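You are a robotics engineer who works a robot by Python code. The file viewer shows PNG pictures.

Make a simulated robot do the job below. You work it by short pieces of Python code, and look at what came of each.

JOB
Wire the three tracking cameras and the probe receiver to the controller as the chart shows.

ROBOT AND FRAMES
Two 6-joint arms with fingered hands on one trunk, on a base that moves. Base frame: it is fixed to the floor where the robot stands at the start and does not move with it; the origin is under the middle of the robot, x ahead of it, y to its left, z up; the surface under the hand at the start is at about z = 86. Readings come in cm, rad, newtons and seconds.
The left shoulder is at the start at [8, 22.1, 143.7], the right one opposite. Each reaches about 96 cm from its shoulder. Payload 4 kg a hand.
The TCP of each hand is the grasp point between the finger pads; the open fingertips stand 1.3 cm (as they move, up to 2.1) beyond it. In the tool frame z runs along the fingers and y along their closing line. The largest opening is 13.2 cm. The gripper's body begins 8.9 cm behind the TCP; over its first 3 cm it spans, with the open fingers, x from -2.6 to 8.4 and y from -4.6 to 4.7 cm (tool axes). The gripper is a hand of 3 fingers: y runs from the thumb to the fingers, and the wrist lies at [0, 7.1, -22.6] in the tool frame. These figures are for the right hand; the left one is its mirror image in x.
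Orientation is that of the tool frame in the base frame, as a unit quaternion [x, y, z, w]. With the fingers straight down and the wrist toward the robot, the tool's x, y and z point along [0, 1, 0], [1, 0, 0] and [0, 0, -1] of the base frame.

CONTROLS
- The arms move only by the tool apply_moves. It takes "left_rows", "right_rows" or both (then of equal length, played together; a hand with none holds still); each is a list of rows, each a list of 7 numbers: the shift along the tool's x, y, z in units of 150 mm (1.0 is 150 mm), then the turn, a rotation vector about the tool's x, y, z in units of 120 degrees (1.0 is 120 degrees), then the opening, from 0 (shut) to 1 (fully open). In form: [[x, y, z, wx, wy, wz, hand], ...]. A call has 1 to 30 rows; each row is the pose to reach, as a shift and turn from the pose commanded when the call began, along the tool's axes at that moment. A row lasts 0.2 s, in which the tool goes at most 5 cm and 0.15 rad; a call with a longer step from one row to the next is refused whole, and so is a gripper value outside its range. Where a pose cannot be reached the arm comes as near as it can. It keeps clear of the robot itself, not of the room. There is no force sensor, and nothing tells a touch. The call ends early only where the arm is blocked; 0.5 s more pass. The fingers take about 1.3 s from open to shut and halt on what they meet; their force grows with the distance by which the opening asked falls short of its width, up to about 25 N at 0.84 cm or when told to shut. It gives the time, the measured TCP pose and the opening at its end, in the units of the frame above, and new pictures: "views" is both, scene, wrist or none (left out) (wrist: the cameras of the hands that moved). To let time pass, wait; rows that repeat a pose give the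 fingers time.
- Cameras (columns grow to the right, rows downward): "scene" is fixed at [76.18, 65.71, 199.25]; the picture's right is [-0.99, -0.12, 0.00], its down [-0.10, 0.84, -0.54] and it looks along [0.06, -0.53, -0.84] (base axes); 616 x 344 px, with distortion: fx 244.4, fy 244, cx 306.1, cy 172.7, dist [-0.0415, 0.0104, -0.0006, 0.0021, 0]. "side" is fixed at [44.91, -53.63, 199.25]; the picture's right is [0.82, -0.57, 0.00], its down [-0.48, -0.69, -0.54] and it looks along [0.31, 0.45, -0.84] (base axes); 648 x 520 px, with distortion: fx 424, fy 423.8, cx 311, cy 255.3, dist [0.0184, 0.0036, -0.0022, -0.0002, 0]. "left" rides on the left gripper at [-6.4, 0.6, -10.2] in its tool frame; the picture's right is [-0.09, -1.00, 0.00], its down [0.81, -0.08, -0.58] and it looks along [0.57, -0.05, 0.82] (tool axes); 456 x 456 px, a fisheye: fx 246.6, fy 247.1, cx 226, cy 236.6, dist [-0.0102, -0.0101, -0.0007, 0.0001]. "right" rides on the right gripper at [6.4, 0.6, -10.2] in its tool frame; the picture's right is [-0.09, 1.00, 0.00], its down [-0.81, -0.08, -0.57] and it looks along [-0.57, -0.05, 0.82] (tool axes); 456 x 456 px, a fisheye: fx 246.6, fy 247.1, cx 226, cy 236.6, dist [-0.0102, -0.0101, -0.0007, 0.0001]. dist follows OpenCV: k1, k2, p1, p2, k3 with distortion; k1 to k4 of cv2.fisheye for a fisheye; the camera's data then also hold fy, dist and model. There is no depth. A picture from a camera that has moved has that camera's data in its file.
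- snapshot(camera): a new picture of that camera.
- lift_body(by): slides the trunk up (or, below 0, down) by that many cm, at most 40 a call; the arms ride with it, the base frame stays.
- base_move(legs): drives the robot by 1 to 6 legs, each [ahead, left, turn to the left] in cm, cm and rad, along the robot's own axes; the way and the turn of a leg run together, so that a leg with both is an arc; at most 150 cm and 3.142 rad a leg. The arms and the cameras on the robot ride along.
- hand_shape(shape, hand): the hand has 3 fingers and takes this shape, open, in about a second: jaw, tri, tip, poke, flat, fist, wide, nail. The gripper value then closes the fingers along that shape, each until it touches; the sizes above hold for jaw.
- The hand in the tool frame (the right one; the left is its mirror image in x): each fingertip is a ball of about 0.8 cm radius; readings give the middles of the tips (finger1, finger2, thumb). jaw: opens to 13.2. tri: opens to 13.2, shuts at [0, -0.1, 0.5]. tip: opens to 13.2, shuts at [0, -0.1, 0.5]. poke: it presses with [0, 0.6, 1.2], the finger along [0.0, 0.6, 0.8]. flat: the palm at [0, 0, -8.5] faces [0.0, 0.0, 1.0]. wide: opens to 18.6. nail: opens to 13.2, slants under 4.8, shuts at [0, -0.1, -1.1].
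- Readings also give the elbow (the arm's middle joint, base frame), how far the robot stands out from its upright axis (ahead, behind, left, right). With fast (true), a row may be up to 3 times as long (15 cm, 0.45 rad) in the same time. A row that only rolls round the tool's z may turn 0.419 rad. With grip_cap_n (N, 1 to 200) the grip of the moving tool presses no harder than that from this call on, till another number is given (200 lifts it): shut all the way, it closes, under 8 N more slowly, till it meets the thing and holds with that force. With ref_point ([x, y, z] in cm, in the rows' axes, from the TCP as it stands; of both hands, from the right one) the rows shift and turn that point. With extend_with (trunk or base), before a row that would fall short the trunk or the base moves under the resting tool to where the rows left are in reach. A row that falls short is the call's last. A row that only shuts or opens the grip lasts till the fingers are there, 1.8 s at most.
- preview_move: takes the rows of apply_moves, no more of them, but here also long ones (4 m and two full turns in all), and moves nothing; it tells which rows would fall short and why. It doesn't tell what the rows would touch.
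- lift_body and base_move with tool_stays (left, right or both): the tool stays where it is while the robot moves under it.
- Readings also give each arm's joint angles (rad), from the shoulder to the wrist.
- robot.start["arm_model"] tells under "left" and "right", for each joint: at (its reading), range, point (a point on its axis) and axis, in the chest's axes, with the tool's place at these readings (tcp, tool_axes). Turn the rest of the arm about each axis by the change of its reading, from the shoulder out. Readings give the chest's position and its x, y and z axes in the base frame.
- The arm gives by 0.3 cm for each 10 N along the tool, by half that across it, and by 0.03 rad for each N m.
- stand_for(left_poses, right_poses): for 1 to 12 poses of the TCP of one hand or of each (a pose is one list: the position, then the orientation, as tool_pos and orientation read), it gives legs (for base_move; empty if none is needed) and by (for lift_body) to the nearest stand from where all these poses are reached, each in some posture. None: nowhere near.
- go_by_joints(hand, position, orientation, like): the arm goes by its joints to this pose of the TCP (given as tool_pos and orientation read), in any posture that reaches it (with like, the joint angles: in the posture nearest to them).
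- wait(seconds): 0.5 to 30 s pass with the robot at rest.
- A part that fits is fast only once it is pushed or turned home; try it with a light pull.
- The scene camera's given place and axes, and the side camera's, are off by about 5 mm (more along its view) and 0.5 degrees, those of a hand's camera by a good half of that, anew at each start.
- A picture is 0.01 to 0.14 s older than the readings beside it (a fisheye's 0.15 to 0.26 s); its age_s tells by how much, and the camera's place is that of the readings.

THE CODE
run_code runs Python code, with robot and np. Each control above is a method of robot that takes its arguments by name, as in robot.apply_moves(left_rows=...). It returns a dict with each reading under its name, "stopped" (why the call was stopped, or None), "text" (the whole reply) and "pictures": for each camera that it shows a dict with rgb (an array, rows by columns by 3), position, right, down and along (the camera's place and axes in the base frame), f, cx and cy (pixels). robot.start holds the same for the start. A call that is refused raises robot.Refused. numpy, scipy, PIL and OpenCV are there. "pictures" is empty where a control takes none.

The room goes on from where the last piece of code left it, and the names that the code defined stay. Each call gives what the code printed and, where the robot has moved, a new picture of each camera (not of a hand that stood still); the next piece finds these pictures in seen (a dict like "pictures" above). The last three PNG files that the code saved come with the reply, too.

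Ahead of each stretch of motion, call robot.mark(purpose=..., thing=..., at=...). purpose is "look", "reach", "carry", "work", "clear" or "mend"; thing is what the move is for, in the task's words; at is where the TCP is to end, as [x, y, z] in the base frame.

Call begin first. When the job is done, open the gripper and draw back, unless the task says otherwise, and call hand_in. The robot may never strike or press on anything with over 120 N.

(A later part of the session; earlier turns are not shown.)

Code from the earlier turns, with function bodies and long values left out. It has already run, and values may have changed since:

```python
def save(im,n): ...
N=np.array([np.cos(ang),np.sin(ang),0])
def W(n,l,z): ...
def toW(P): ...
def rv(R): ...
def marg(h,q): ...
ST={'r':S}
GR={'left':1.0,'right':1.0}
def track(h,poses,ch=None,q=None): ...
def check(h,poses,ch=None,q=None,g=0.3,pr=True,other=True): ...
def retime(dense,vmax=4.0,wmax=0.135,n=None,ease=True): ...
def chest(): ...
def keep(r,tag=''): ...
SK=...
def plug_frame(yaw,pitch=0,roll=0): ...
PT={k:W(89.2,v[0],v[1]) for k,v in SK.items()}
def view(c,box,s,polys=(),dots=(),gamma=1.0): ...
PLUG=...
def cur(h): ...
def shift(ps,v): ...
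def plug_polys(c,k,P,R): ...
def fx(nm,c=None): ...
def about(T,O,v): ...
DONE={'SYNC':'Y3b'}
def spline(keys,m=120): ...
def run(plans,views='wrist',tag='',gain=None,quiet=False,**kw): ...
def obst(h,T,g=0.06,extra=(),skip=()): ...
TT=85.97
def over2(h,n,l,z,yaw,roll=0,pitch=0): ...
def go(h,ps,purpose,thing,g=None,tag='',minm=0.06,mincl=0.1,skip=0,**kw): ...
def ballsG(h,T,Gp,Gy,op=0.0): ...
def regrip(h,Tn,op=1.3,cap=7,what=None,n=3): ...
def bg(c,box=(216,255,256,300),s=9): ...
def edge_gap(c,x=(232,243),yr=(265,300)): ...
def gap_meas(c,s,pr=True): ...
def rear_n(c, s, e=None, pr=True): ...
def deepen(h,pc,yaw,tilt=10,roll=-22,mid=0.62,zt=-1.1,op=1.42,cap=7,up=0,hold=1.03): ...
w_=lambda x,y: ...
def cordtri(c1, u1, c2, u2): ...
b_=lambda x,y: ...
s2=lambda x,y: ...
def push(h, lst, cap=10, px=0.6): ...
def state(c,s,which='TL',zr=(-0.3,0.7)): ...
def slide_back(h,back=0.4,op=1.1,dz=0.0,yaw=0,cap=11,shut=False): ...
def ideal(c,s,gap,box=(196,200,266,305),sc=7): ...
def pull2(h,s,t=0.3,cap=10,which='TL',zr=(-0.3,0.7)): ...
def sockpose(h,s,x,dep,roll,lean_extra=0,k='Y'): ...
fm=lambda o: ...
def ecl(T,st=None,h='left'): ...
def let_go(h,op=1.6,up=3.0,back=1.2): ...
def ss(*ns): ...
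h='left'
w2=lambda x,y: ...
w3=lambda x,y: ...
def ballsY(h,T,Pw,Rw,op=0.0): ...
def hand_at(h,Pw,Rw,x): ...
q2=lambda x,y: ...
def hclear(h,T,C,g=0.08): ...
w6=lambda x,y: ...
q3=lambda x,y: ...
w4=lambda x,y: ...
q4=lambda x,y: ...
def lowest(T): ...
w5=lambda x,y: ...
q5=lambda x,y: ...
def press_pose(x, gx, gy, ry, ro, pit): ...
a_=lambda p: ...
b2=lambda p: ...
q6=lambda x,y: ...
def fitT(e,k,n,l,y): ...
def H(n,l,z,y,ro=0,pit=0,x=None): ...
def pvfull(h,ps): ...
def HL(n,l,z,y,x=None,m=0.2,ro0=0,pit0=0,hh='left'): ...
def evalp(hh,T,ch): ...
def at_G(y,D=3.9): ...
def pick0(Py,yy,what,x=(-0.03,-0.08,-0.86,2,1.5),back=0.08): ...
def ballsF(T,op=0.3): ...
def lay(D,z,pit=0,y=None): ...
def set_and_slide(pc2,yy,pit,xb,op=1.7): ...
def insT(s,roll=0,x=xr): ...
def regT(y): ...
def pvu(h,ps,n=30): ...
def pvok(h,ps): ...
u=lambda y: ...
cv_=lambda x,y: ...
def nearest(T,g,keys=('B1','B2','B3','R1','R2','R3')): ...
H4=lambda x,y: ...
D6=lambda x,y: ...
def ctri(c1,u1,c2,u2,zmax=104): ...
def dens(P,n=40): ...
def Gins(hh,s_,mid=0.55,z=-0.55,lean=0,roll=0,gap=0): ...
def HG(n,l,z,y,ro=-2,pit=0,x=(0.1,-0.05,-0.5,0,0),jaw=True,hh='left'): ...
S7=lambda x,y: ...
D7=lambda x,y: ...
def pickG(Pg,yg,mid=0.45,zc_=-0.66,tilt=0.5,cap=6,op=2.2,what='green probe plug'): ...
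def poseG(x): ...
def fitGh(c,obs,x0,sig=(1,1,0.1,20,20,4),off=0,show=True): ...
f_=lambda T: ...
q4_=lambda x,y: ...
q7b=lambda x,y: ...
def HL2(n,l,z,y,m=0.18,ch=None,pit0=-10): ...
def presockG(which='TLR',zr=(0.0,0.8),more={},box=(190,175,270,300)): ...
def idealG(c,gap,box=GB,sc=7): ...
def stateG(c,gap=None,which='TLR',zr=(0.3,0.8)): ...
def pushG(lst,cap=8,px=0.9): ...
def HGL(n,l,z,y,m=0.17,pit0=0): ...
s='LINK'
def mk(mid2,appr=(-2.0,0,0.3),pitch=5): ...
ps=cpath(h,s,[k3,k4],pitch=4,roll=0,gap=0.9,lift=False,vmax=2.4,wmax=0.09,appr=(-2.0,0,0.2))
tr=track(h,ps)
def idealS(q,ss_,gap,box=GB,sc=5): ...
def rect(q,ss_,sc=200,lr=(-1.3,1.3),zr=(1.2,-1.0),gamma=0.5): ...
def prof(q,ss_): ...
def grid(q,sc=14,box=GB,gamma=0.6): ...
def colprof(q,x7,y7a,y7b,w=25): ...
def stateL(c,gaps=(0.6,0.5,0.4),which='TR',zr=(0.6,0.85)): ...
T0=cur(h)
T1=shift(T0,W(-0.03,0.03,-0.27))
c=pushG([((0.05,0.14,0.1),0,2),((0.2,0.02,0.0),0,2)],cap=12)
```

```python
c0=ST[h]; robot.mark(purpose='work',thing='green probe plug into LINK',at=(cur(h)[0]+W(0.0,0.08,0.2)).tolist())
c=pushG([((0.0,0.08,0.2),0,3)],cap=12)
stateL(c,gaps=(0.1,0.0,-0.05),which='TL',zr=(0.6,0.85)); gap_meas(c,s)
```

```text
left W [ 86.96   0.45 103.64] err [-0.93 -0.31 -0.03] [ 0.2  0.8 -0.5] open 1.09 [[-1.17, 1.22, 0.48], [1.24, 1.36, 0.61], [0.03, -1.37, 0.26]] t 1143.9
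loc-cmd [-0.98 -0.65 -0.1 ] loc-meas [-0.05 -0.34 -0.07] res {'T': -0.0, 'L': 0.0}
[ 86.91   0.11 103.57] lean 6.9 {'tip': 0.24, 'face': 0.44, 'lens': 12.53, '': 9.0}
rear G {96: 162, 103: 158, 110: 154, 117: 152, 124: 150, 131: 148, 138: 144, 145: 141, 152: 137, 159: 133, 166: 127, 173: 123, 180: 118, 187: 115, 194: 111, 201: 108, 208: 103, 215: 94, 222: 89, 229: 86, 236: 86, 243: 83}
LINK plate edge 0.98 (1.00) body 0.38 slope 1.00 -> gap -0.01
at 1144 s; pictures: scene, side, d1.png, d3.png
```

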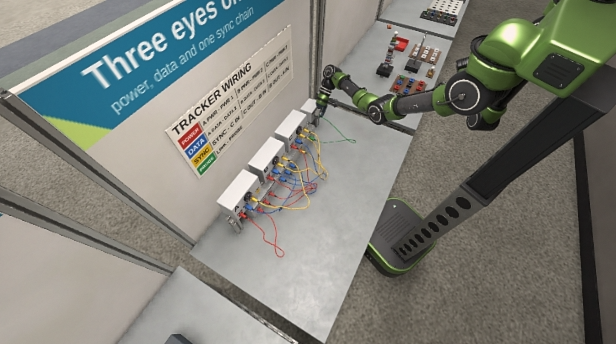

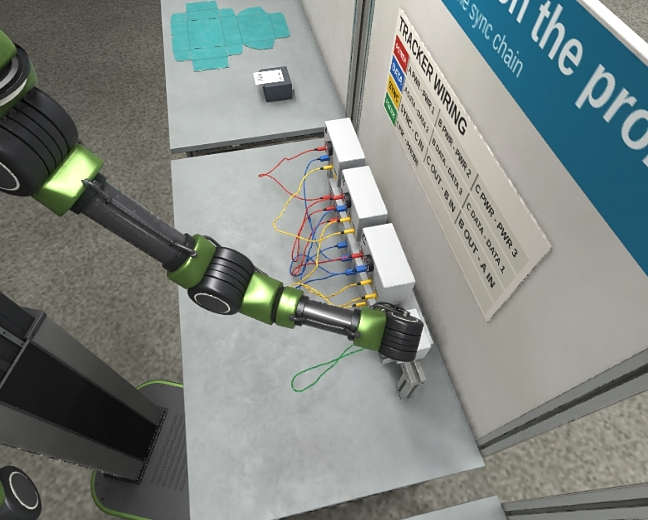

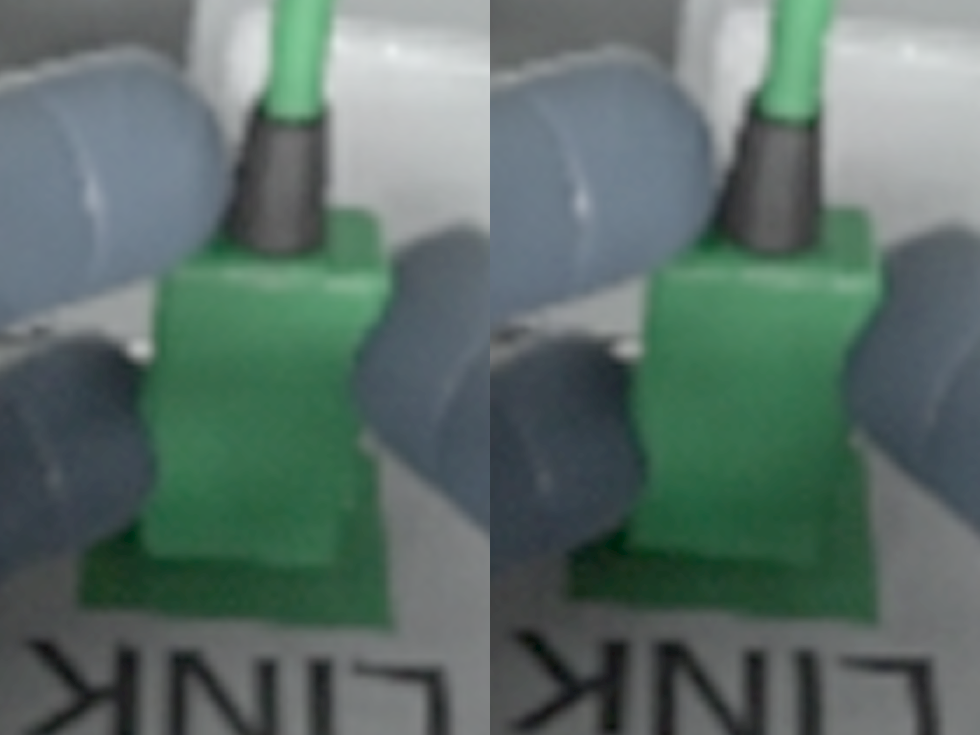

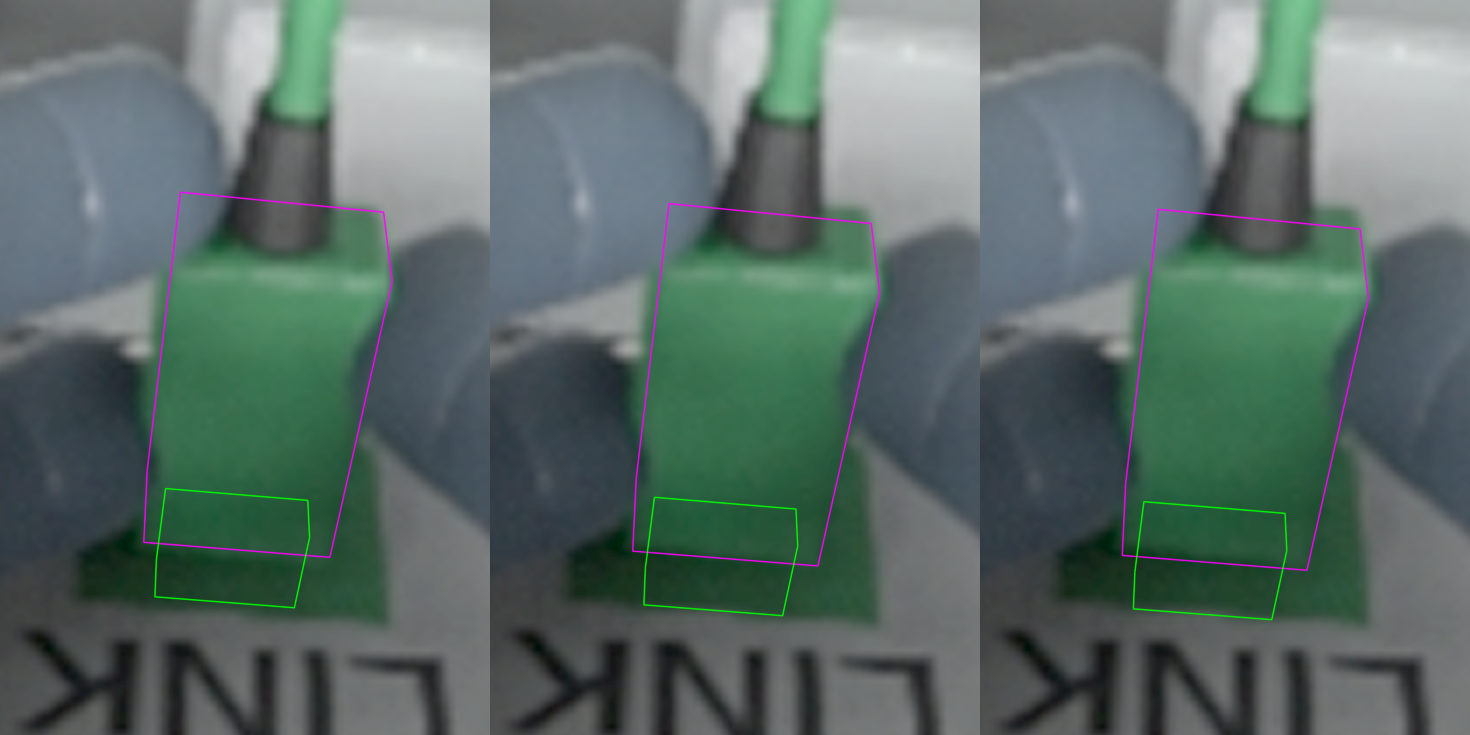

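```python
c0=ST[h]; robot.mark(purpose='work',thing='light pull on the green probe plug at LINK',at=(cur(h)[0]+W(-1.27,-0.27,-0.08)).tolist())
c=pushG([((-1.27,-0.27,-0.08),0,4)],cap=11)
stateL(c,gaps=(0.1,0.0,-0.05),which='TL',zr=(0.6,0.85)); gap_meas(c,s)
```

```text
left W [ 86.83   0.4  103.6 ] err [ 0.21 -0.09  0.01] [ 0.1  0.  -0.2] open 1.1 [[-1.2, 1.1, 0.41], [1.24, 1.36, 0.61], [0.03, -1.37, 0.26]] t 1145.1
loc-cmd [ 0.16 -0.34 -0.04] loc-meas [-0.05 -0.26 -0.06] res {'T': -0.0, 'L': 0.0}
[ 86.78   0.15 103.55] lean 7.6 {'tip': 0.36, 'face': 0.59, 'lens': 12.53, '': 9.0}
rear G {96: 164, 103: 160, 110: 157, 117: 154, 124: 152, 131: 150, 138: 147, 145: 144, 152: 142, 159: 138, 166: 135, 173: 131, 180: 127, 187: 123, 194: 119, 201: 113, 208: 108, 215: 102, 222: 101, 229: 99, 236: 93, 243: 85}
LINK plate edge 1.01 (1.00) body 0.38 slope 0.96 -> gap 0.01
at 1145 s; pictures: scene, side, d1.png, d3.png
```

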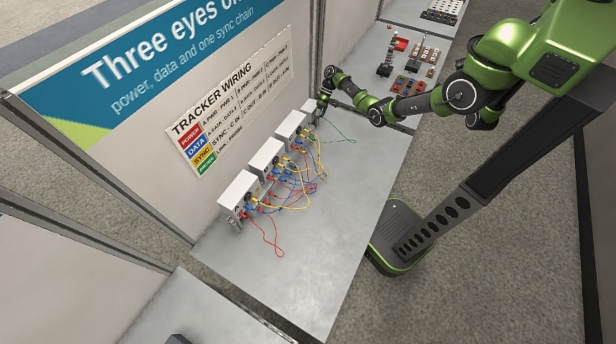

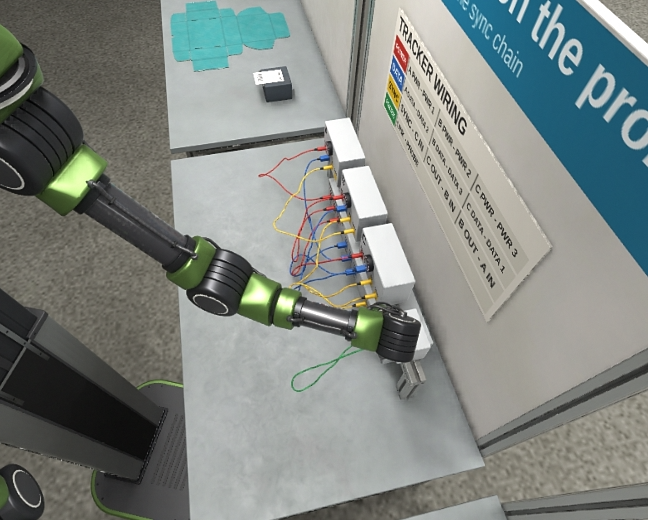

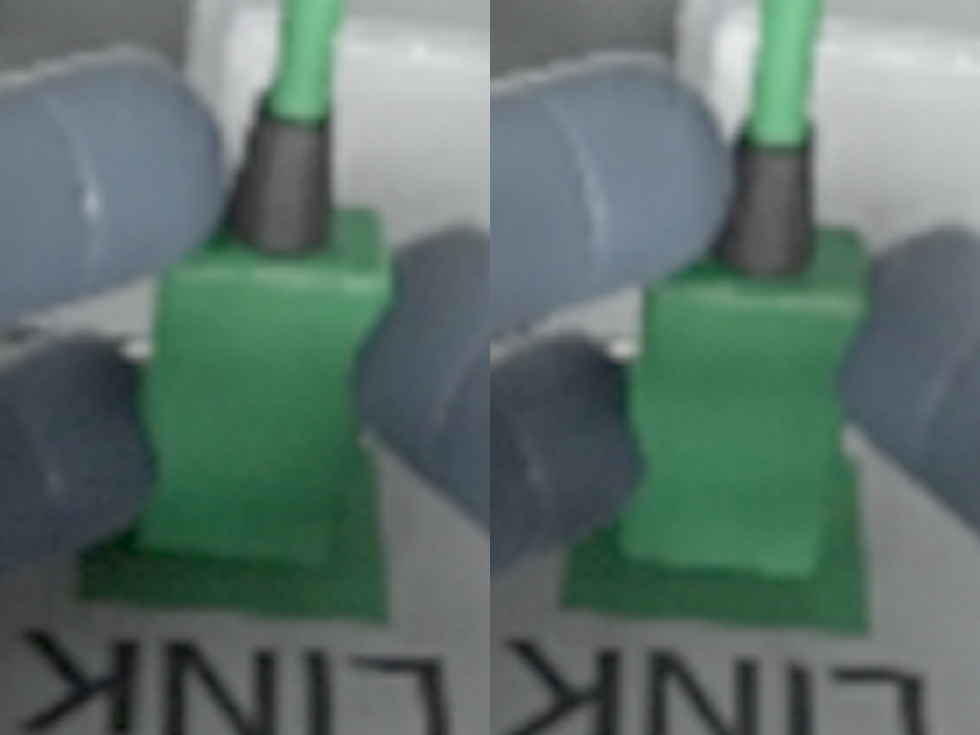

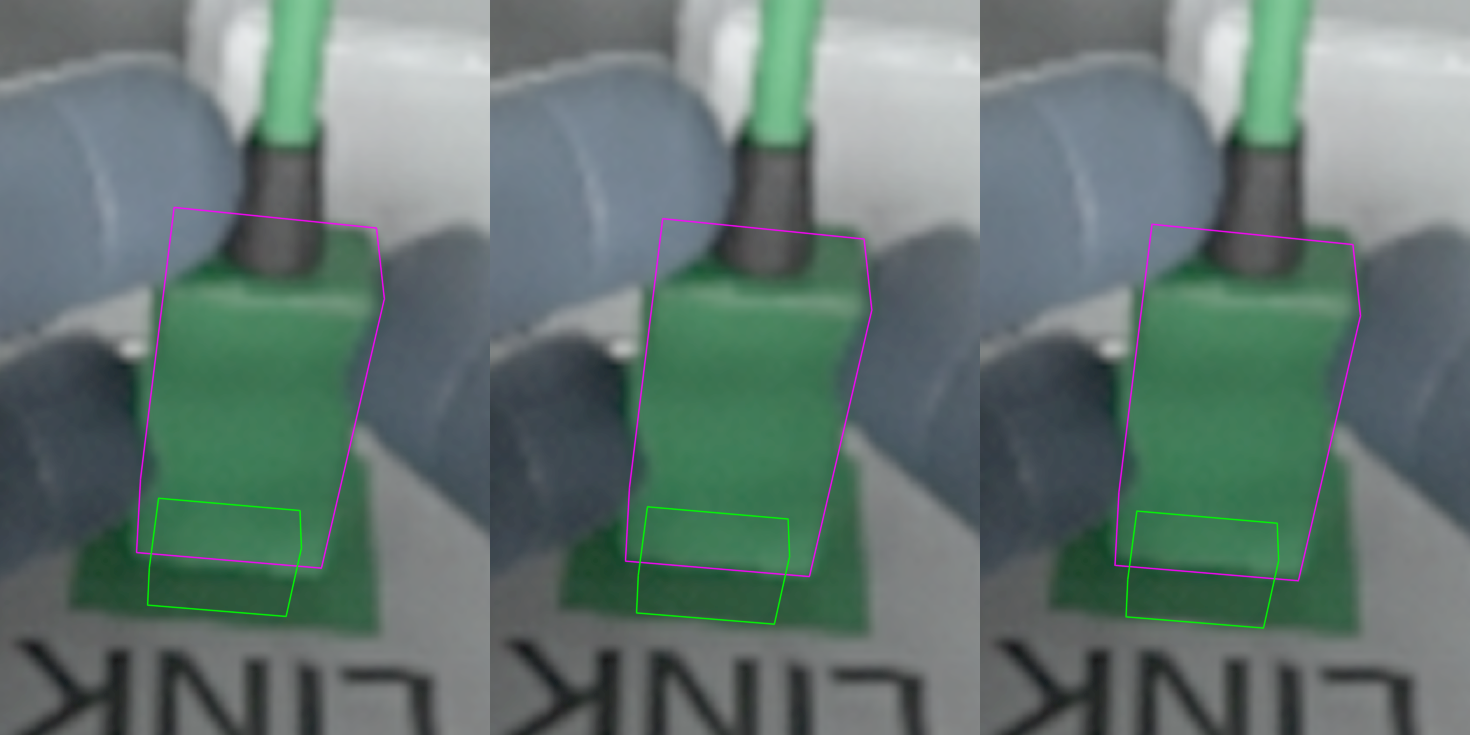

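```python
DONE[s]='Ga'
pre=let_go(h,op=2.3)
print([toW(p[0]).round(1).tolist() for p in pre],[round(evalp(h,p,chest())[0],2) for p in pre])
kA=HL2(80,1,25,4,m=0.15,pit0=12)
kB=HL2(68,8,32,20,m=0.2,pit0=12)
ps=pre[:2]+retime(spline([pre[1],pre[2],kA,kB]),4.0,0.12)
tr=track(h,ps)
print([(toW(p[0]).round(1).tolist(),round(float(marg(h,q)),2)) for p,q in zip(ps,tr)])
print(check(h,ps,g=0.2)); print(pvok(h,ps))
```

```text
left W [ 86.68   0.42 103.54] err [-0.11 -0.07 -0.05] [0.1 0.1 0. ] open 1.95  t 1145.9
[[86.6, 0.5, 104.1], [86.0, 0.5, 105.2], [85.2, 0.5, 106.6]] [0.16, 0.12, 0.08]
(80, 1, 25, 4) (np.int64(-32), np.int64(14)) (0.16546223670301874, 41.37534213185488)
Traceback (most recent call last):
  File "code838", line 5, in <module>
    kB=HL2(68,8,32,20,m=0.2,pit0=12)
  File "code788", line 10, in HL2
    print((n,l,z,y),best[2:],evalp(h,best[1],ch or chest())); return best[1]
                    ~~~~^^^^
TypeError: 'NoneType' object is not subscriptable
at 1146 s; pictures: scene, left, side
```

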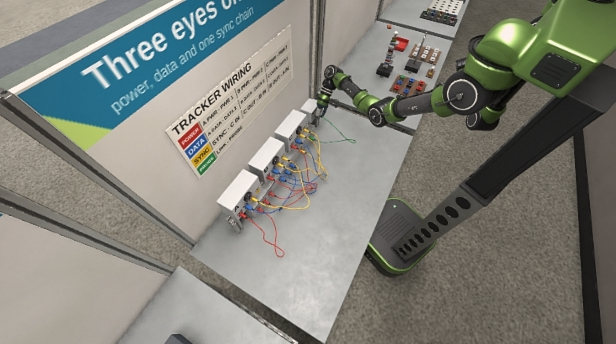

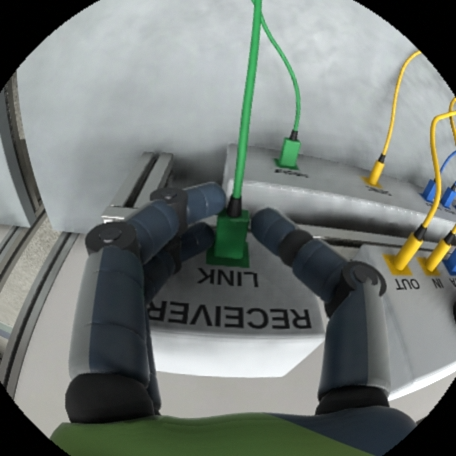

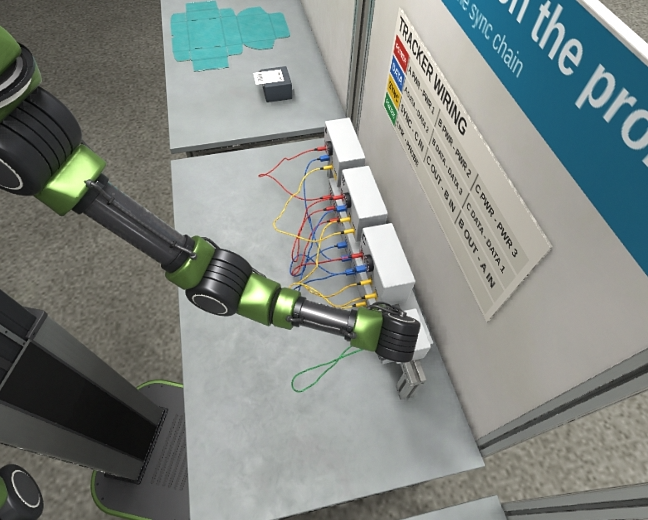

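```python
c=keep(robot.snapshot(camera=h),'rel')['pictures'][h]
save(view(c,(180,165,290,285),7,gamma=0.6),'d1.png'); print(ST['r'][h+'_opening'],ST['r'][h+'_fingertips'],GR[h])
def HL3(n,l,z,y,ro,pit): 
    T=over2(h,n,l,TT+z,y,ro,pit); print((n,l,z,y,ro,pit),np.round(evalp(h,T,chest()),2)); return T
for a in [(82,1,23,2,-4,18),(82,1,23,2,-4,24),(76,3,27,4,-6,30),(76,3,27,4,-6,38),(66,10,30,10,-6,40),(66,10,30,10,-6,50),(62,16,30,10,0,50),(62,16,30,10,0,60),(60,22,28,0,0,50),(60,22,28,0,0,60)]:
    HL3(*a)
print(ST['r']['left_joints'] if 'left_joints' in ST['r'] else list(ST['r'].keys()))
```

```text
1.95 [[-1.21, 1.45, 0.5], [1.17, 1.92, 0.66], [0.0, -1.92, 0.35]] 0.17999999999999997
(82, 1, 23, 2, -4, 18) [ 0.07 43.99]
(82, 1, 23, 2, -4, 24) [ 0.13 42.25]
(76, 3, 27, 4, -6, 30) [ 0.06 37.13]
(76, 3, 27, 4, -6, 38) [ 0.15 35.36]
(66, 10, 30, 10, -6, 40) [-0.02 31.09]
(66, 10, 30, 10, -6, 50) [ 0.05 31.23]
(62, 16, 30, 10, 0, 50) [-0.02 31.34]
(62, 16, 30, 10, 0, 60) [-0.01 32.84]
(60, 22, 28, 0, 0, 50) [ 0.13 28.49]
(60, 22, 28, 0, 0, 60) [ 0.22 31.91]
['stopped', 'text', 'time_s', 'left_tool_pos', 'left_orientation', 'left_opening', 'left_shape', 'left_fingertips', 'left_joint angles', 'left_elbow', 'right_tool_pos', 'right_orientation', 'right_opening', 'right_shape', 'right_fingertips', 'right_joint angles', 'right_elbow', 'right hand out of reach, approached as far as the arm can', "left joints allow a turn about the tool's z of", "right joints allow a turn about the tool's z of", 'trunk travel left (down, up)', 'robot x, y, heading', 'stands out', 'chest position', 'chest axes', 'pictures', 'cut short', 'left hand out of reach, approached as far as the arm can']
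at 1146 s; pictures: d1.png
```

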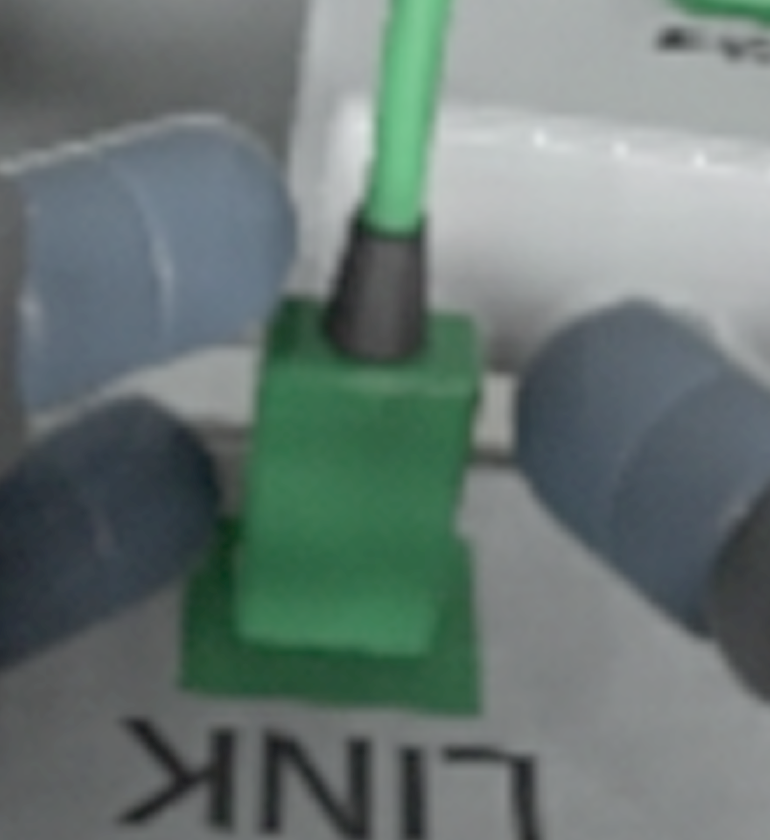

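```python
T0=cur(h)
p1=shift(about(T0,T0[0],T0[1][:,1]*0),W(-0.25,0,0.6)); 
k1=HL3(85.6,0.5,19.6,2.5,-1,12); k2=HL3(82,1.5,23,2,-4,25); k3=HL3(75,8,26.5,0,-5,40); k4=HL3(63,24,28,0,0,52)
print(np.degrees(toW(rv(k1[1]@T0[1].T))).round(1), toW(k1[0]-T0[0]).round(2))
ps=[p1]+retime(spline([p1,k1,k2,k3,k4]),3.6,0.1)
tr=track(h,ps)
print([(toW(p[0]).round(1).tolist(),round(float(marg(h,q)),2),min(obst(h,p,g=0.18).values())) for p,q in zip(ps,tr)])
print(check(h,ps,g=0.5)); print(pvok(h,ps))
```

```text
(85.6, 0.5, 19.6, 2.5, -1, 12) [ 0.11 48.68]
(82, 1.5, 23, 2, -4, 25) [ 0.15 41.83]
(75, 8, 26.5, 0, -5, 40) [ 0.3  32.35]
(63, 24, 28, 0, 0, 52) [ 0.16 22.41]
[ 0.4 -9.3  2. ] [-1.85 -0.23  2.83]
[([86.5, 0.5, 104.2], 0.16, 0.3), ([86.3, 0.4, 104.6], 0.15, 0.61), ([85.7, 0.3, 105.5], 0.13, 1.38), ([84.6, 0.3, 106.8], 0.11, 2.43), ([83.1, 0.5, 108.2], 0.12, 3.9), ([81.4, 1.2, 109.5], 0.14, 5.91), ([79.4, 2.5, 110.8], 0.18, 8.36), ([77.0, 4.6, 111.9], 0.23, 9.0), ([74.6, 7.1, 112.7], 0.29, 9.0), ([72.4, 9.8, 113.3], 0.33, 9.0), ([70.2, 12.5, 113.7], 0.33, 9.0), ([68.1, 15.3, 113.9], 0.27, 9.0), ([66.0, 18.1, 114.0], 0.22, 9.0), ([64.0, 20.9, 114.1], 0.19, 9.0), ([62.6, 22.9, 114.2], 0.17, 9.0), ([61.9, 23.8, 114.2], 0.16, 9.0)]
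left {'n': 16, 'marg': np.float64(0.11), 'at': 3, 'jstep': np.float64(0.16), 'clear': (0.5, 2, 0), 'cat': 0, 'other': np.float64(29.2), 'qend': [-0.01, -0.73, 2.4, -1.09, -1.32, -0.62]}
{'n': 16, 'marg': np.float64(0.11), 'at': 3, 'jstep': np.float64(0.16), 'clear': (0.5, 2, 0), 'cat': 0, 'other': np.float64(29.2), 'qend': [-0.01, -0.73, 2.4, -1.09, -1.32, -0.62]}
preview: every row is in reach
every row is in reach
at 1146 s; pictures: scene, side
```

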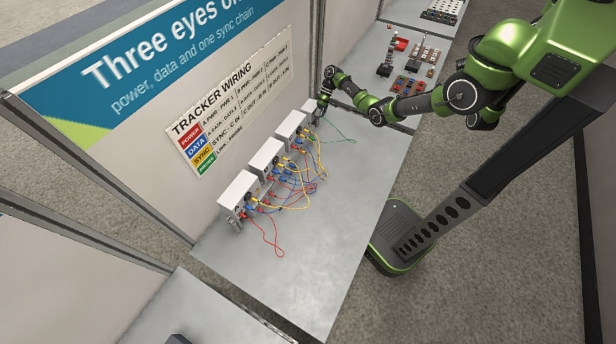

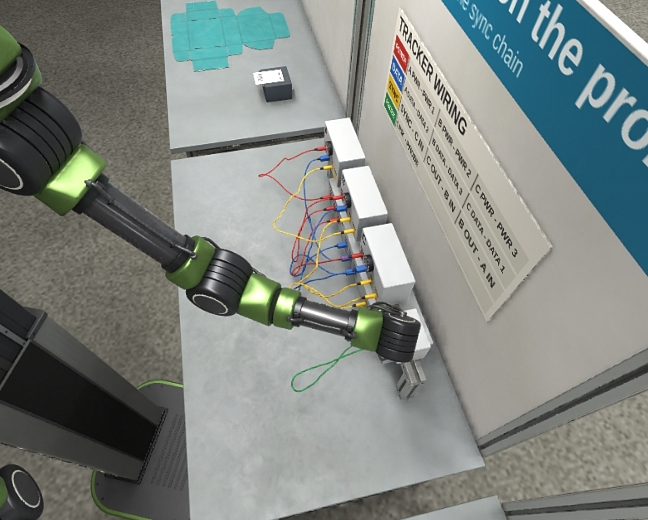

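```python
r=go(h,ps,'clear','seated green probe plug at LINK',g=1.0,tag='final',mincl=-0.5,minm=0.06,skip=3)
cs=keep(robot.snapshot(camera='side'),'final')['pictures']['side']; c=ST[h]
save(view(cs,(240,105,450,420),4,gamma=0.8),'d1.png'); save(view(c,(40,100,430,400),3,gamma=0.8),'d2.png')
```

```text
left {'n': 13, 'marg': np.float64(0.11), 'at': 0, 'jstep': np.float64(0.34), 'clear': (2.8, 2, 0), 'cat': 0, 'other': np.float64(29.2), 'qend': [-0.01, -0.73, 2.4, -1.09, -1.32, -0.62]}
preview: every row is in reach
left W [ 61.72  23.67 114.19] err [-0.22 -0.11  0.01] [-0.1  0.   0. ] open 13.17  t 1149.9
at 1150 s; pictures: scene, left, side, d1.png, d2.png
```

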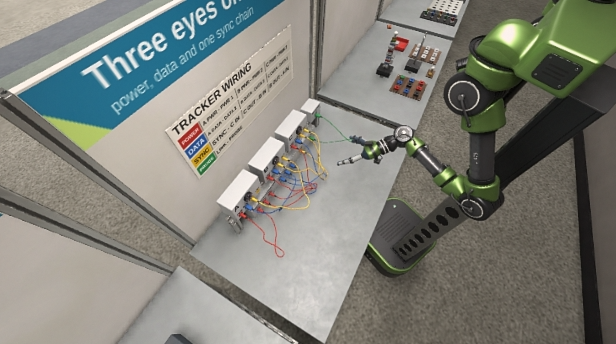

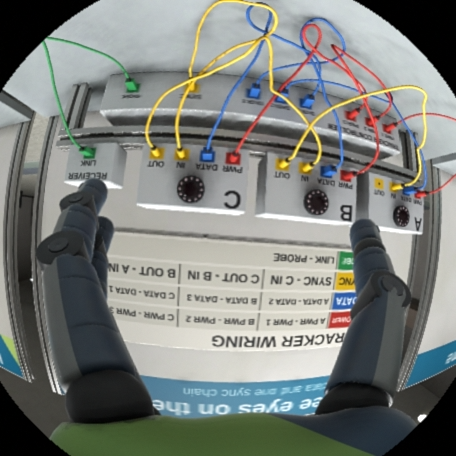

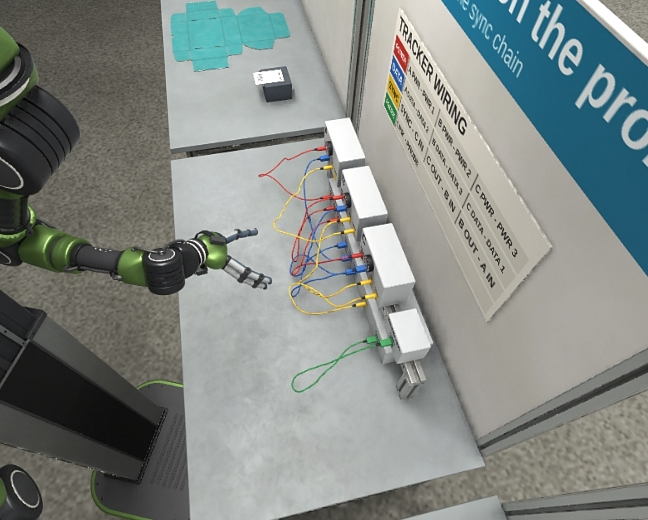

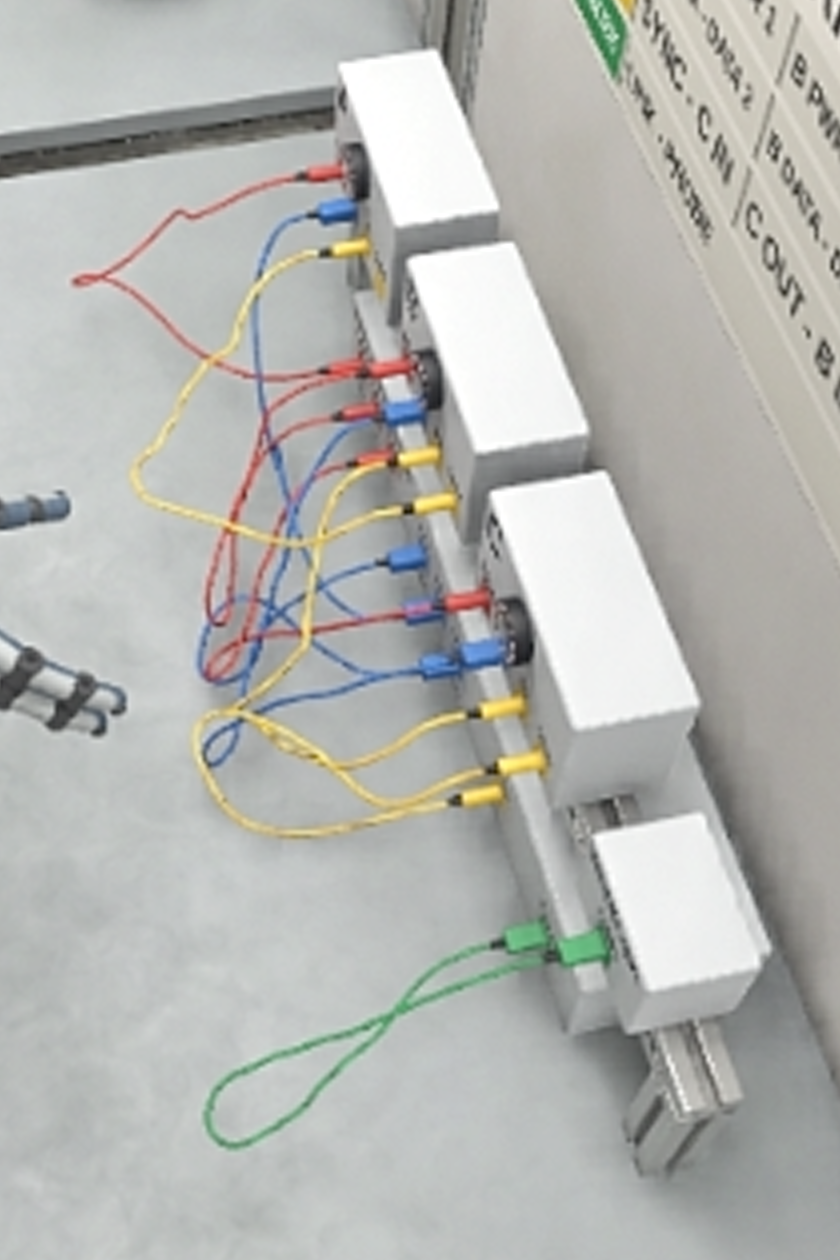

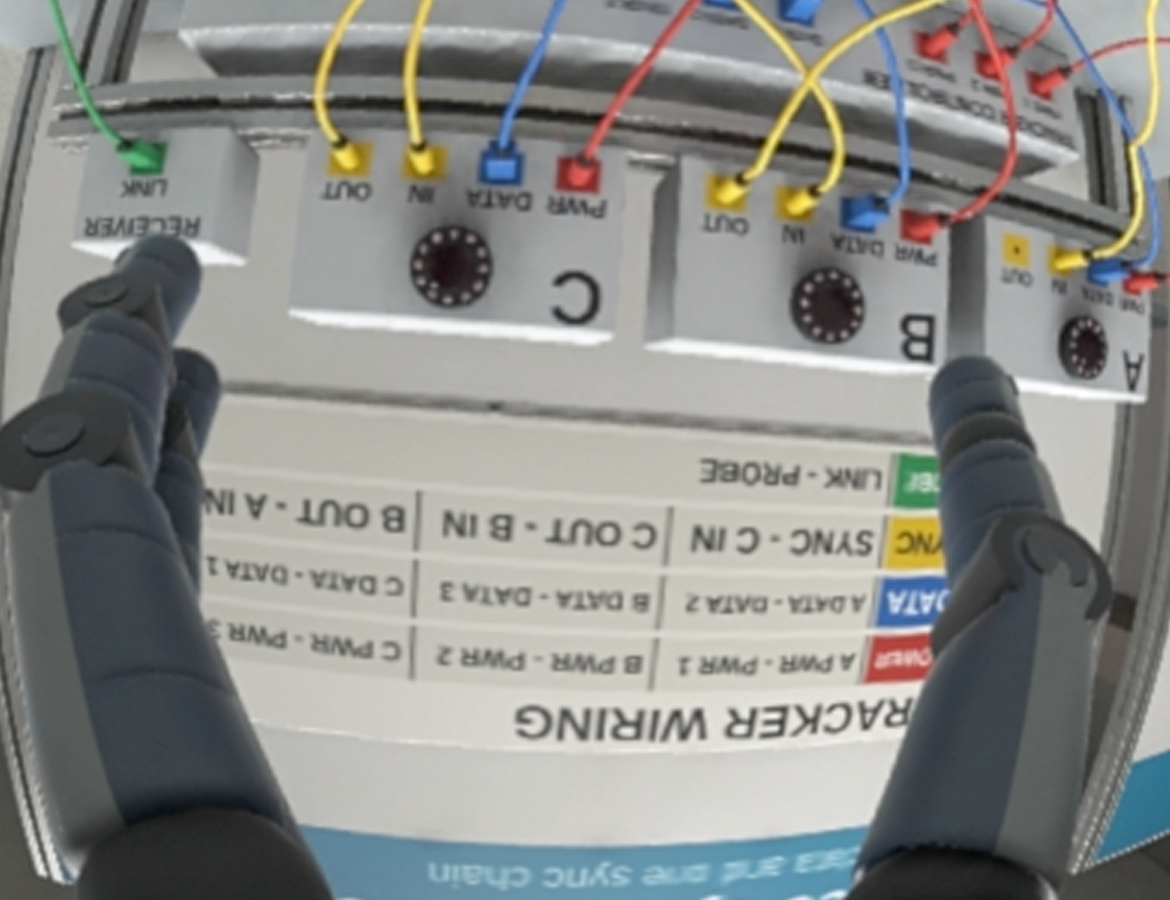

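```python
print(DONE); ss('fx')
from PIL import Image
A=np.mean([keep(robot.snapshot(camera='side'),'final')['pictures']['side']['rgb'].astype(float) for _ in range(4)],0)
cs2=dict(cs); cs2['rgb']=A.astype(np.uint8)
e=fx('side',cs2); polys=[]
for k_ in DONE:
    kk=SK[k_][2]; P=PT[k_]-N*PLUG[kk]['Lb']/2
    polys+=[(pp[0],(0,0,0)) for pp in plug_polys(e,kk,P,plug_frame(0))[:1]]
save(np.hstack([view(cs2,(305,140,365,250),10,gamma=0.8,polys=polys),view(cs2,(330,238,400,348+0),10,gamma=0.8,polys=polys)]),'d1.png')
B=np.mean([robot.snapshot(camera='left')['pictures']['left']['rgb'].astype(float) for _ in range(4)],0); c2=dict(c); c2['rgb']=B.astype(np.uint8)
save(np.asarray(view(c2,(130,0,456,215),5,gamma=0.8))[::-1,::-1].copy(),'d2.png')
print(ST['r']['right_opening'],toW(np.array(ST['r']['right_tool_pos'])).round(1))
```

```text
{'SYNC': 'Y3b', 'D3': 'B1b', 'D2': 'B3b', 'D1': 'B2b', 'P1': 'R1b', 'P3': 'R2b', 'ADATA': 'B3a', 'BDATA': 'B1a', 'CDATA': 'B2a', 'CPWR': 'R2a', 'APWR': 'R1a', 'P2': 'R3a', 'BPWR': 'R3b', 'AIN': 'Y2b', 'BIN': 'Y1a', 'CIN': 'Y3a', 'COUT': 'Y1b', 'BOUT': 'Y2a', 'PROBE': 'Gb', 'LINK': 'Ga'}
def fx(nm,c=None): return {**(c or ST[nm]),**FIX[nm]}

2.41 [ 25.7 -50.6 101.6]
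at 1150 s; pictures: d1.png, d2.png
```

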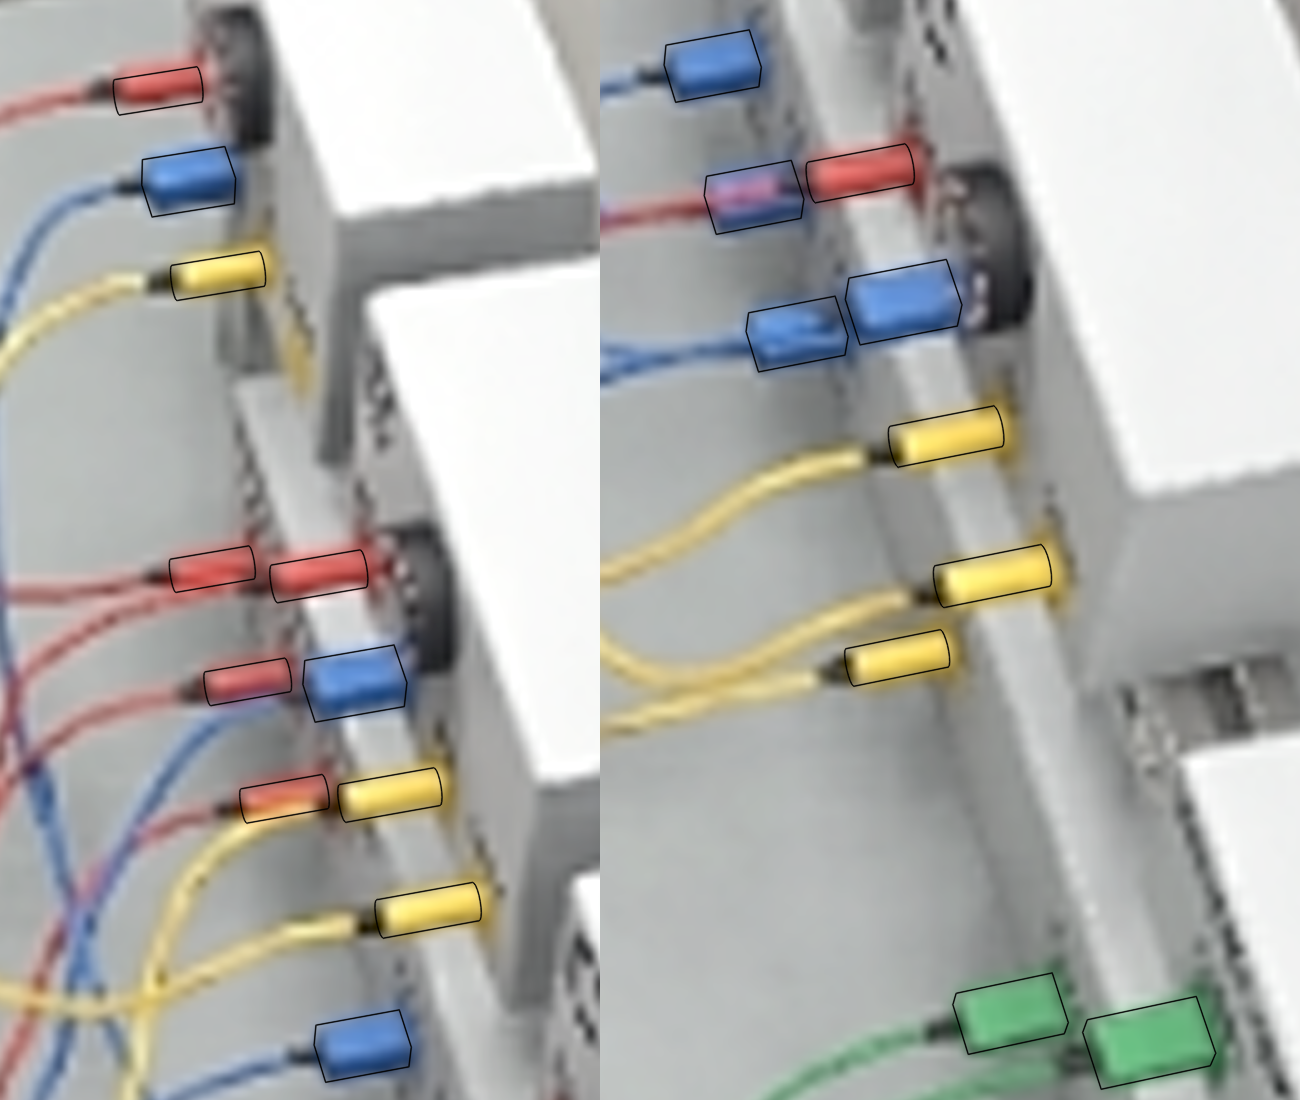

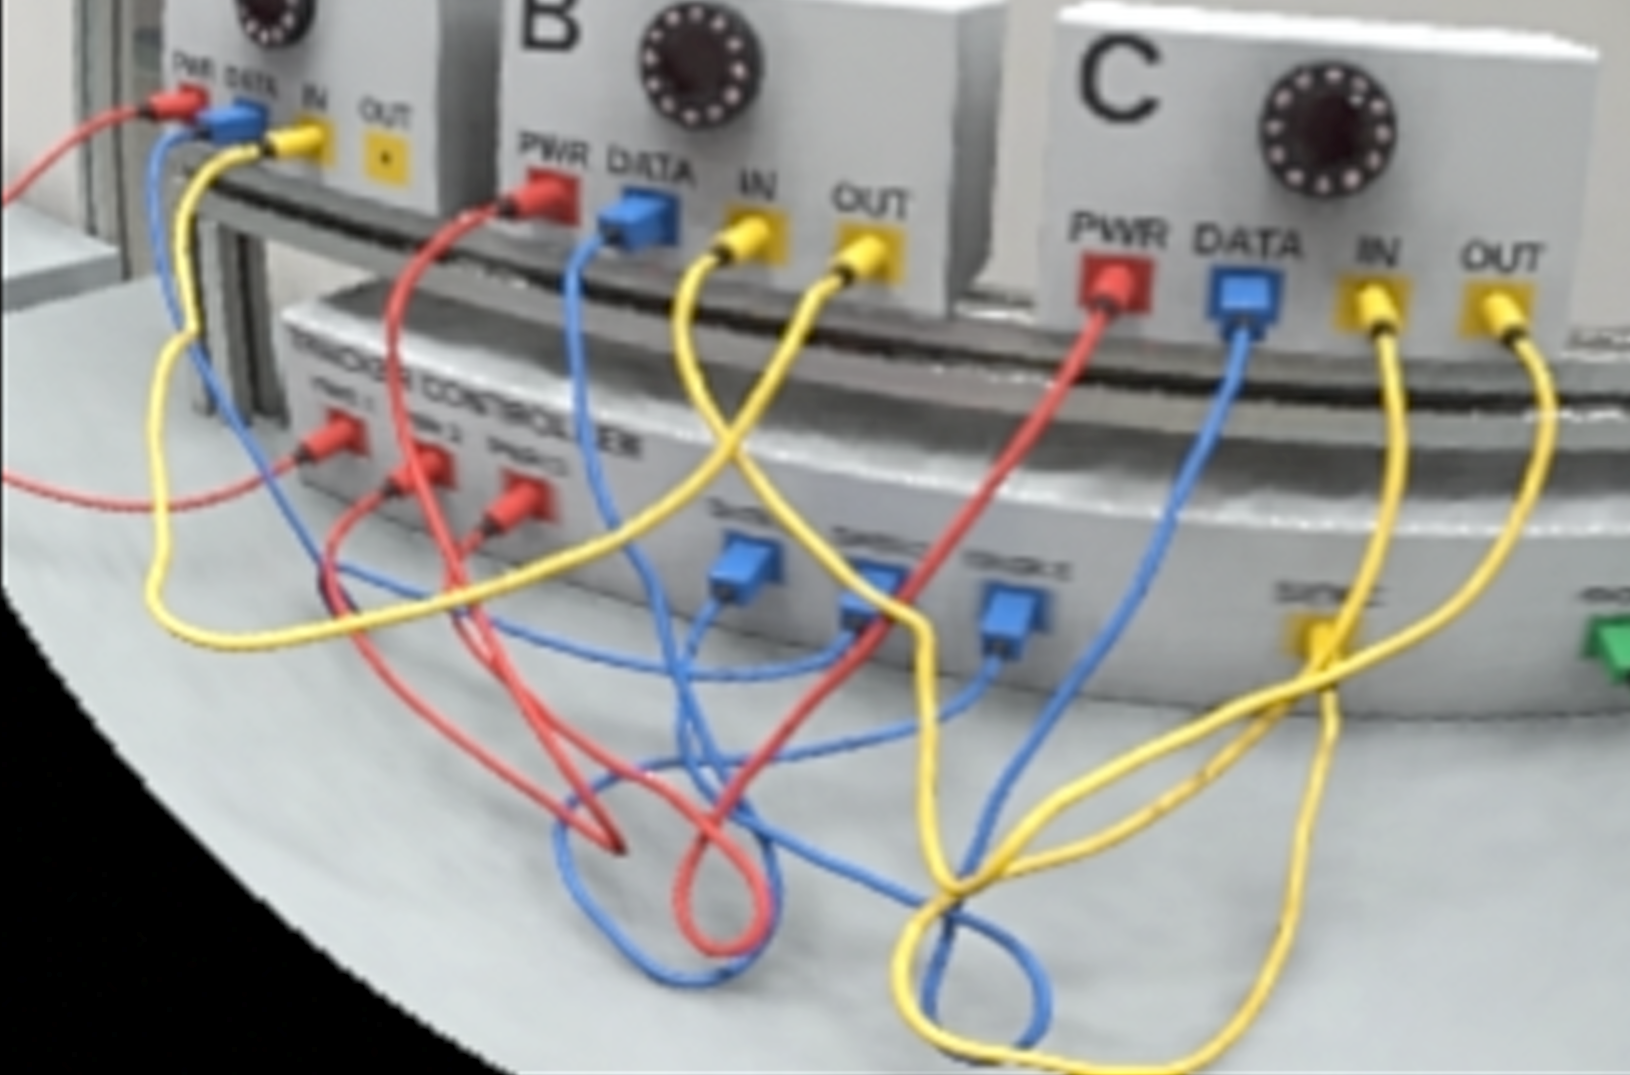

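Request:
hand_in()

```text
Handed in.
```

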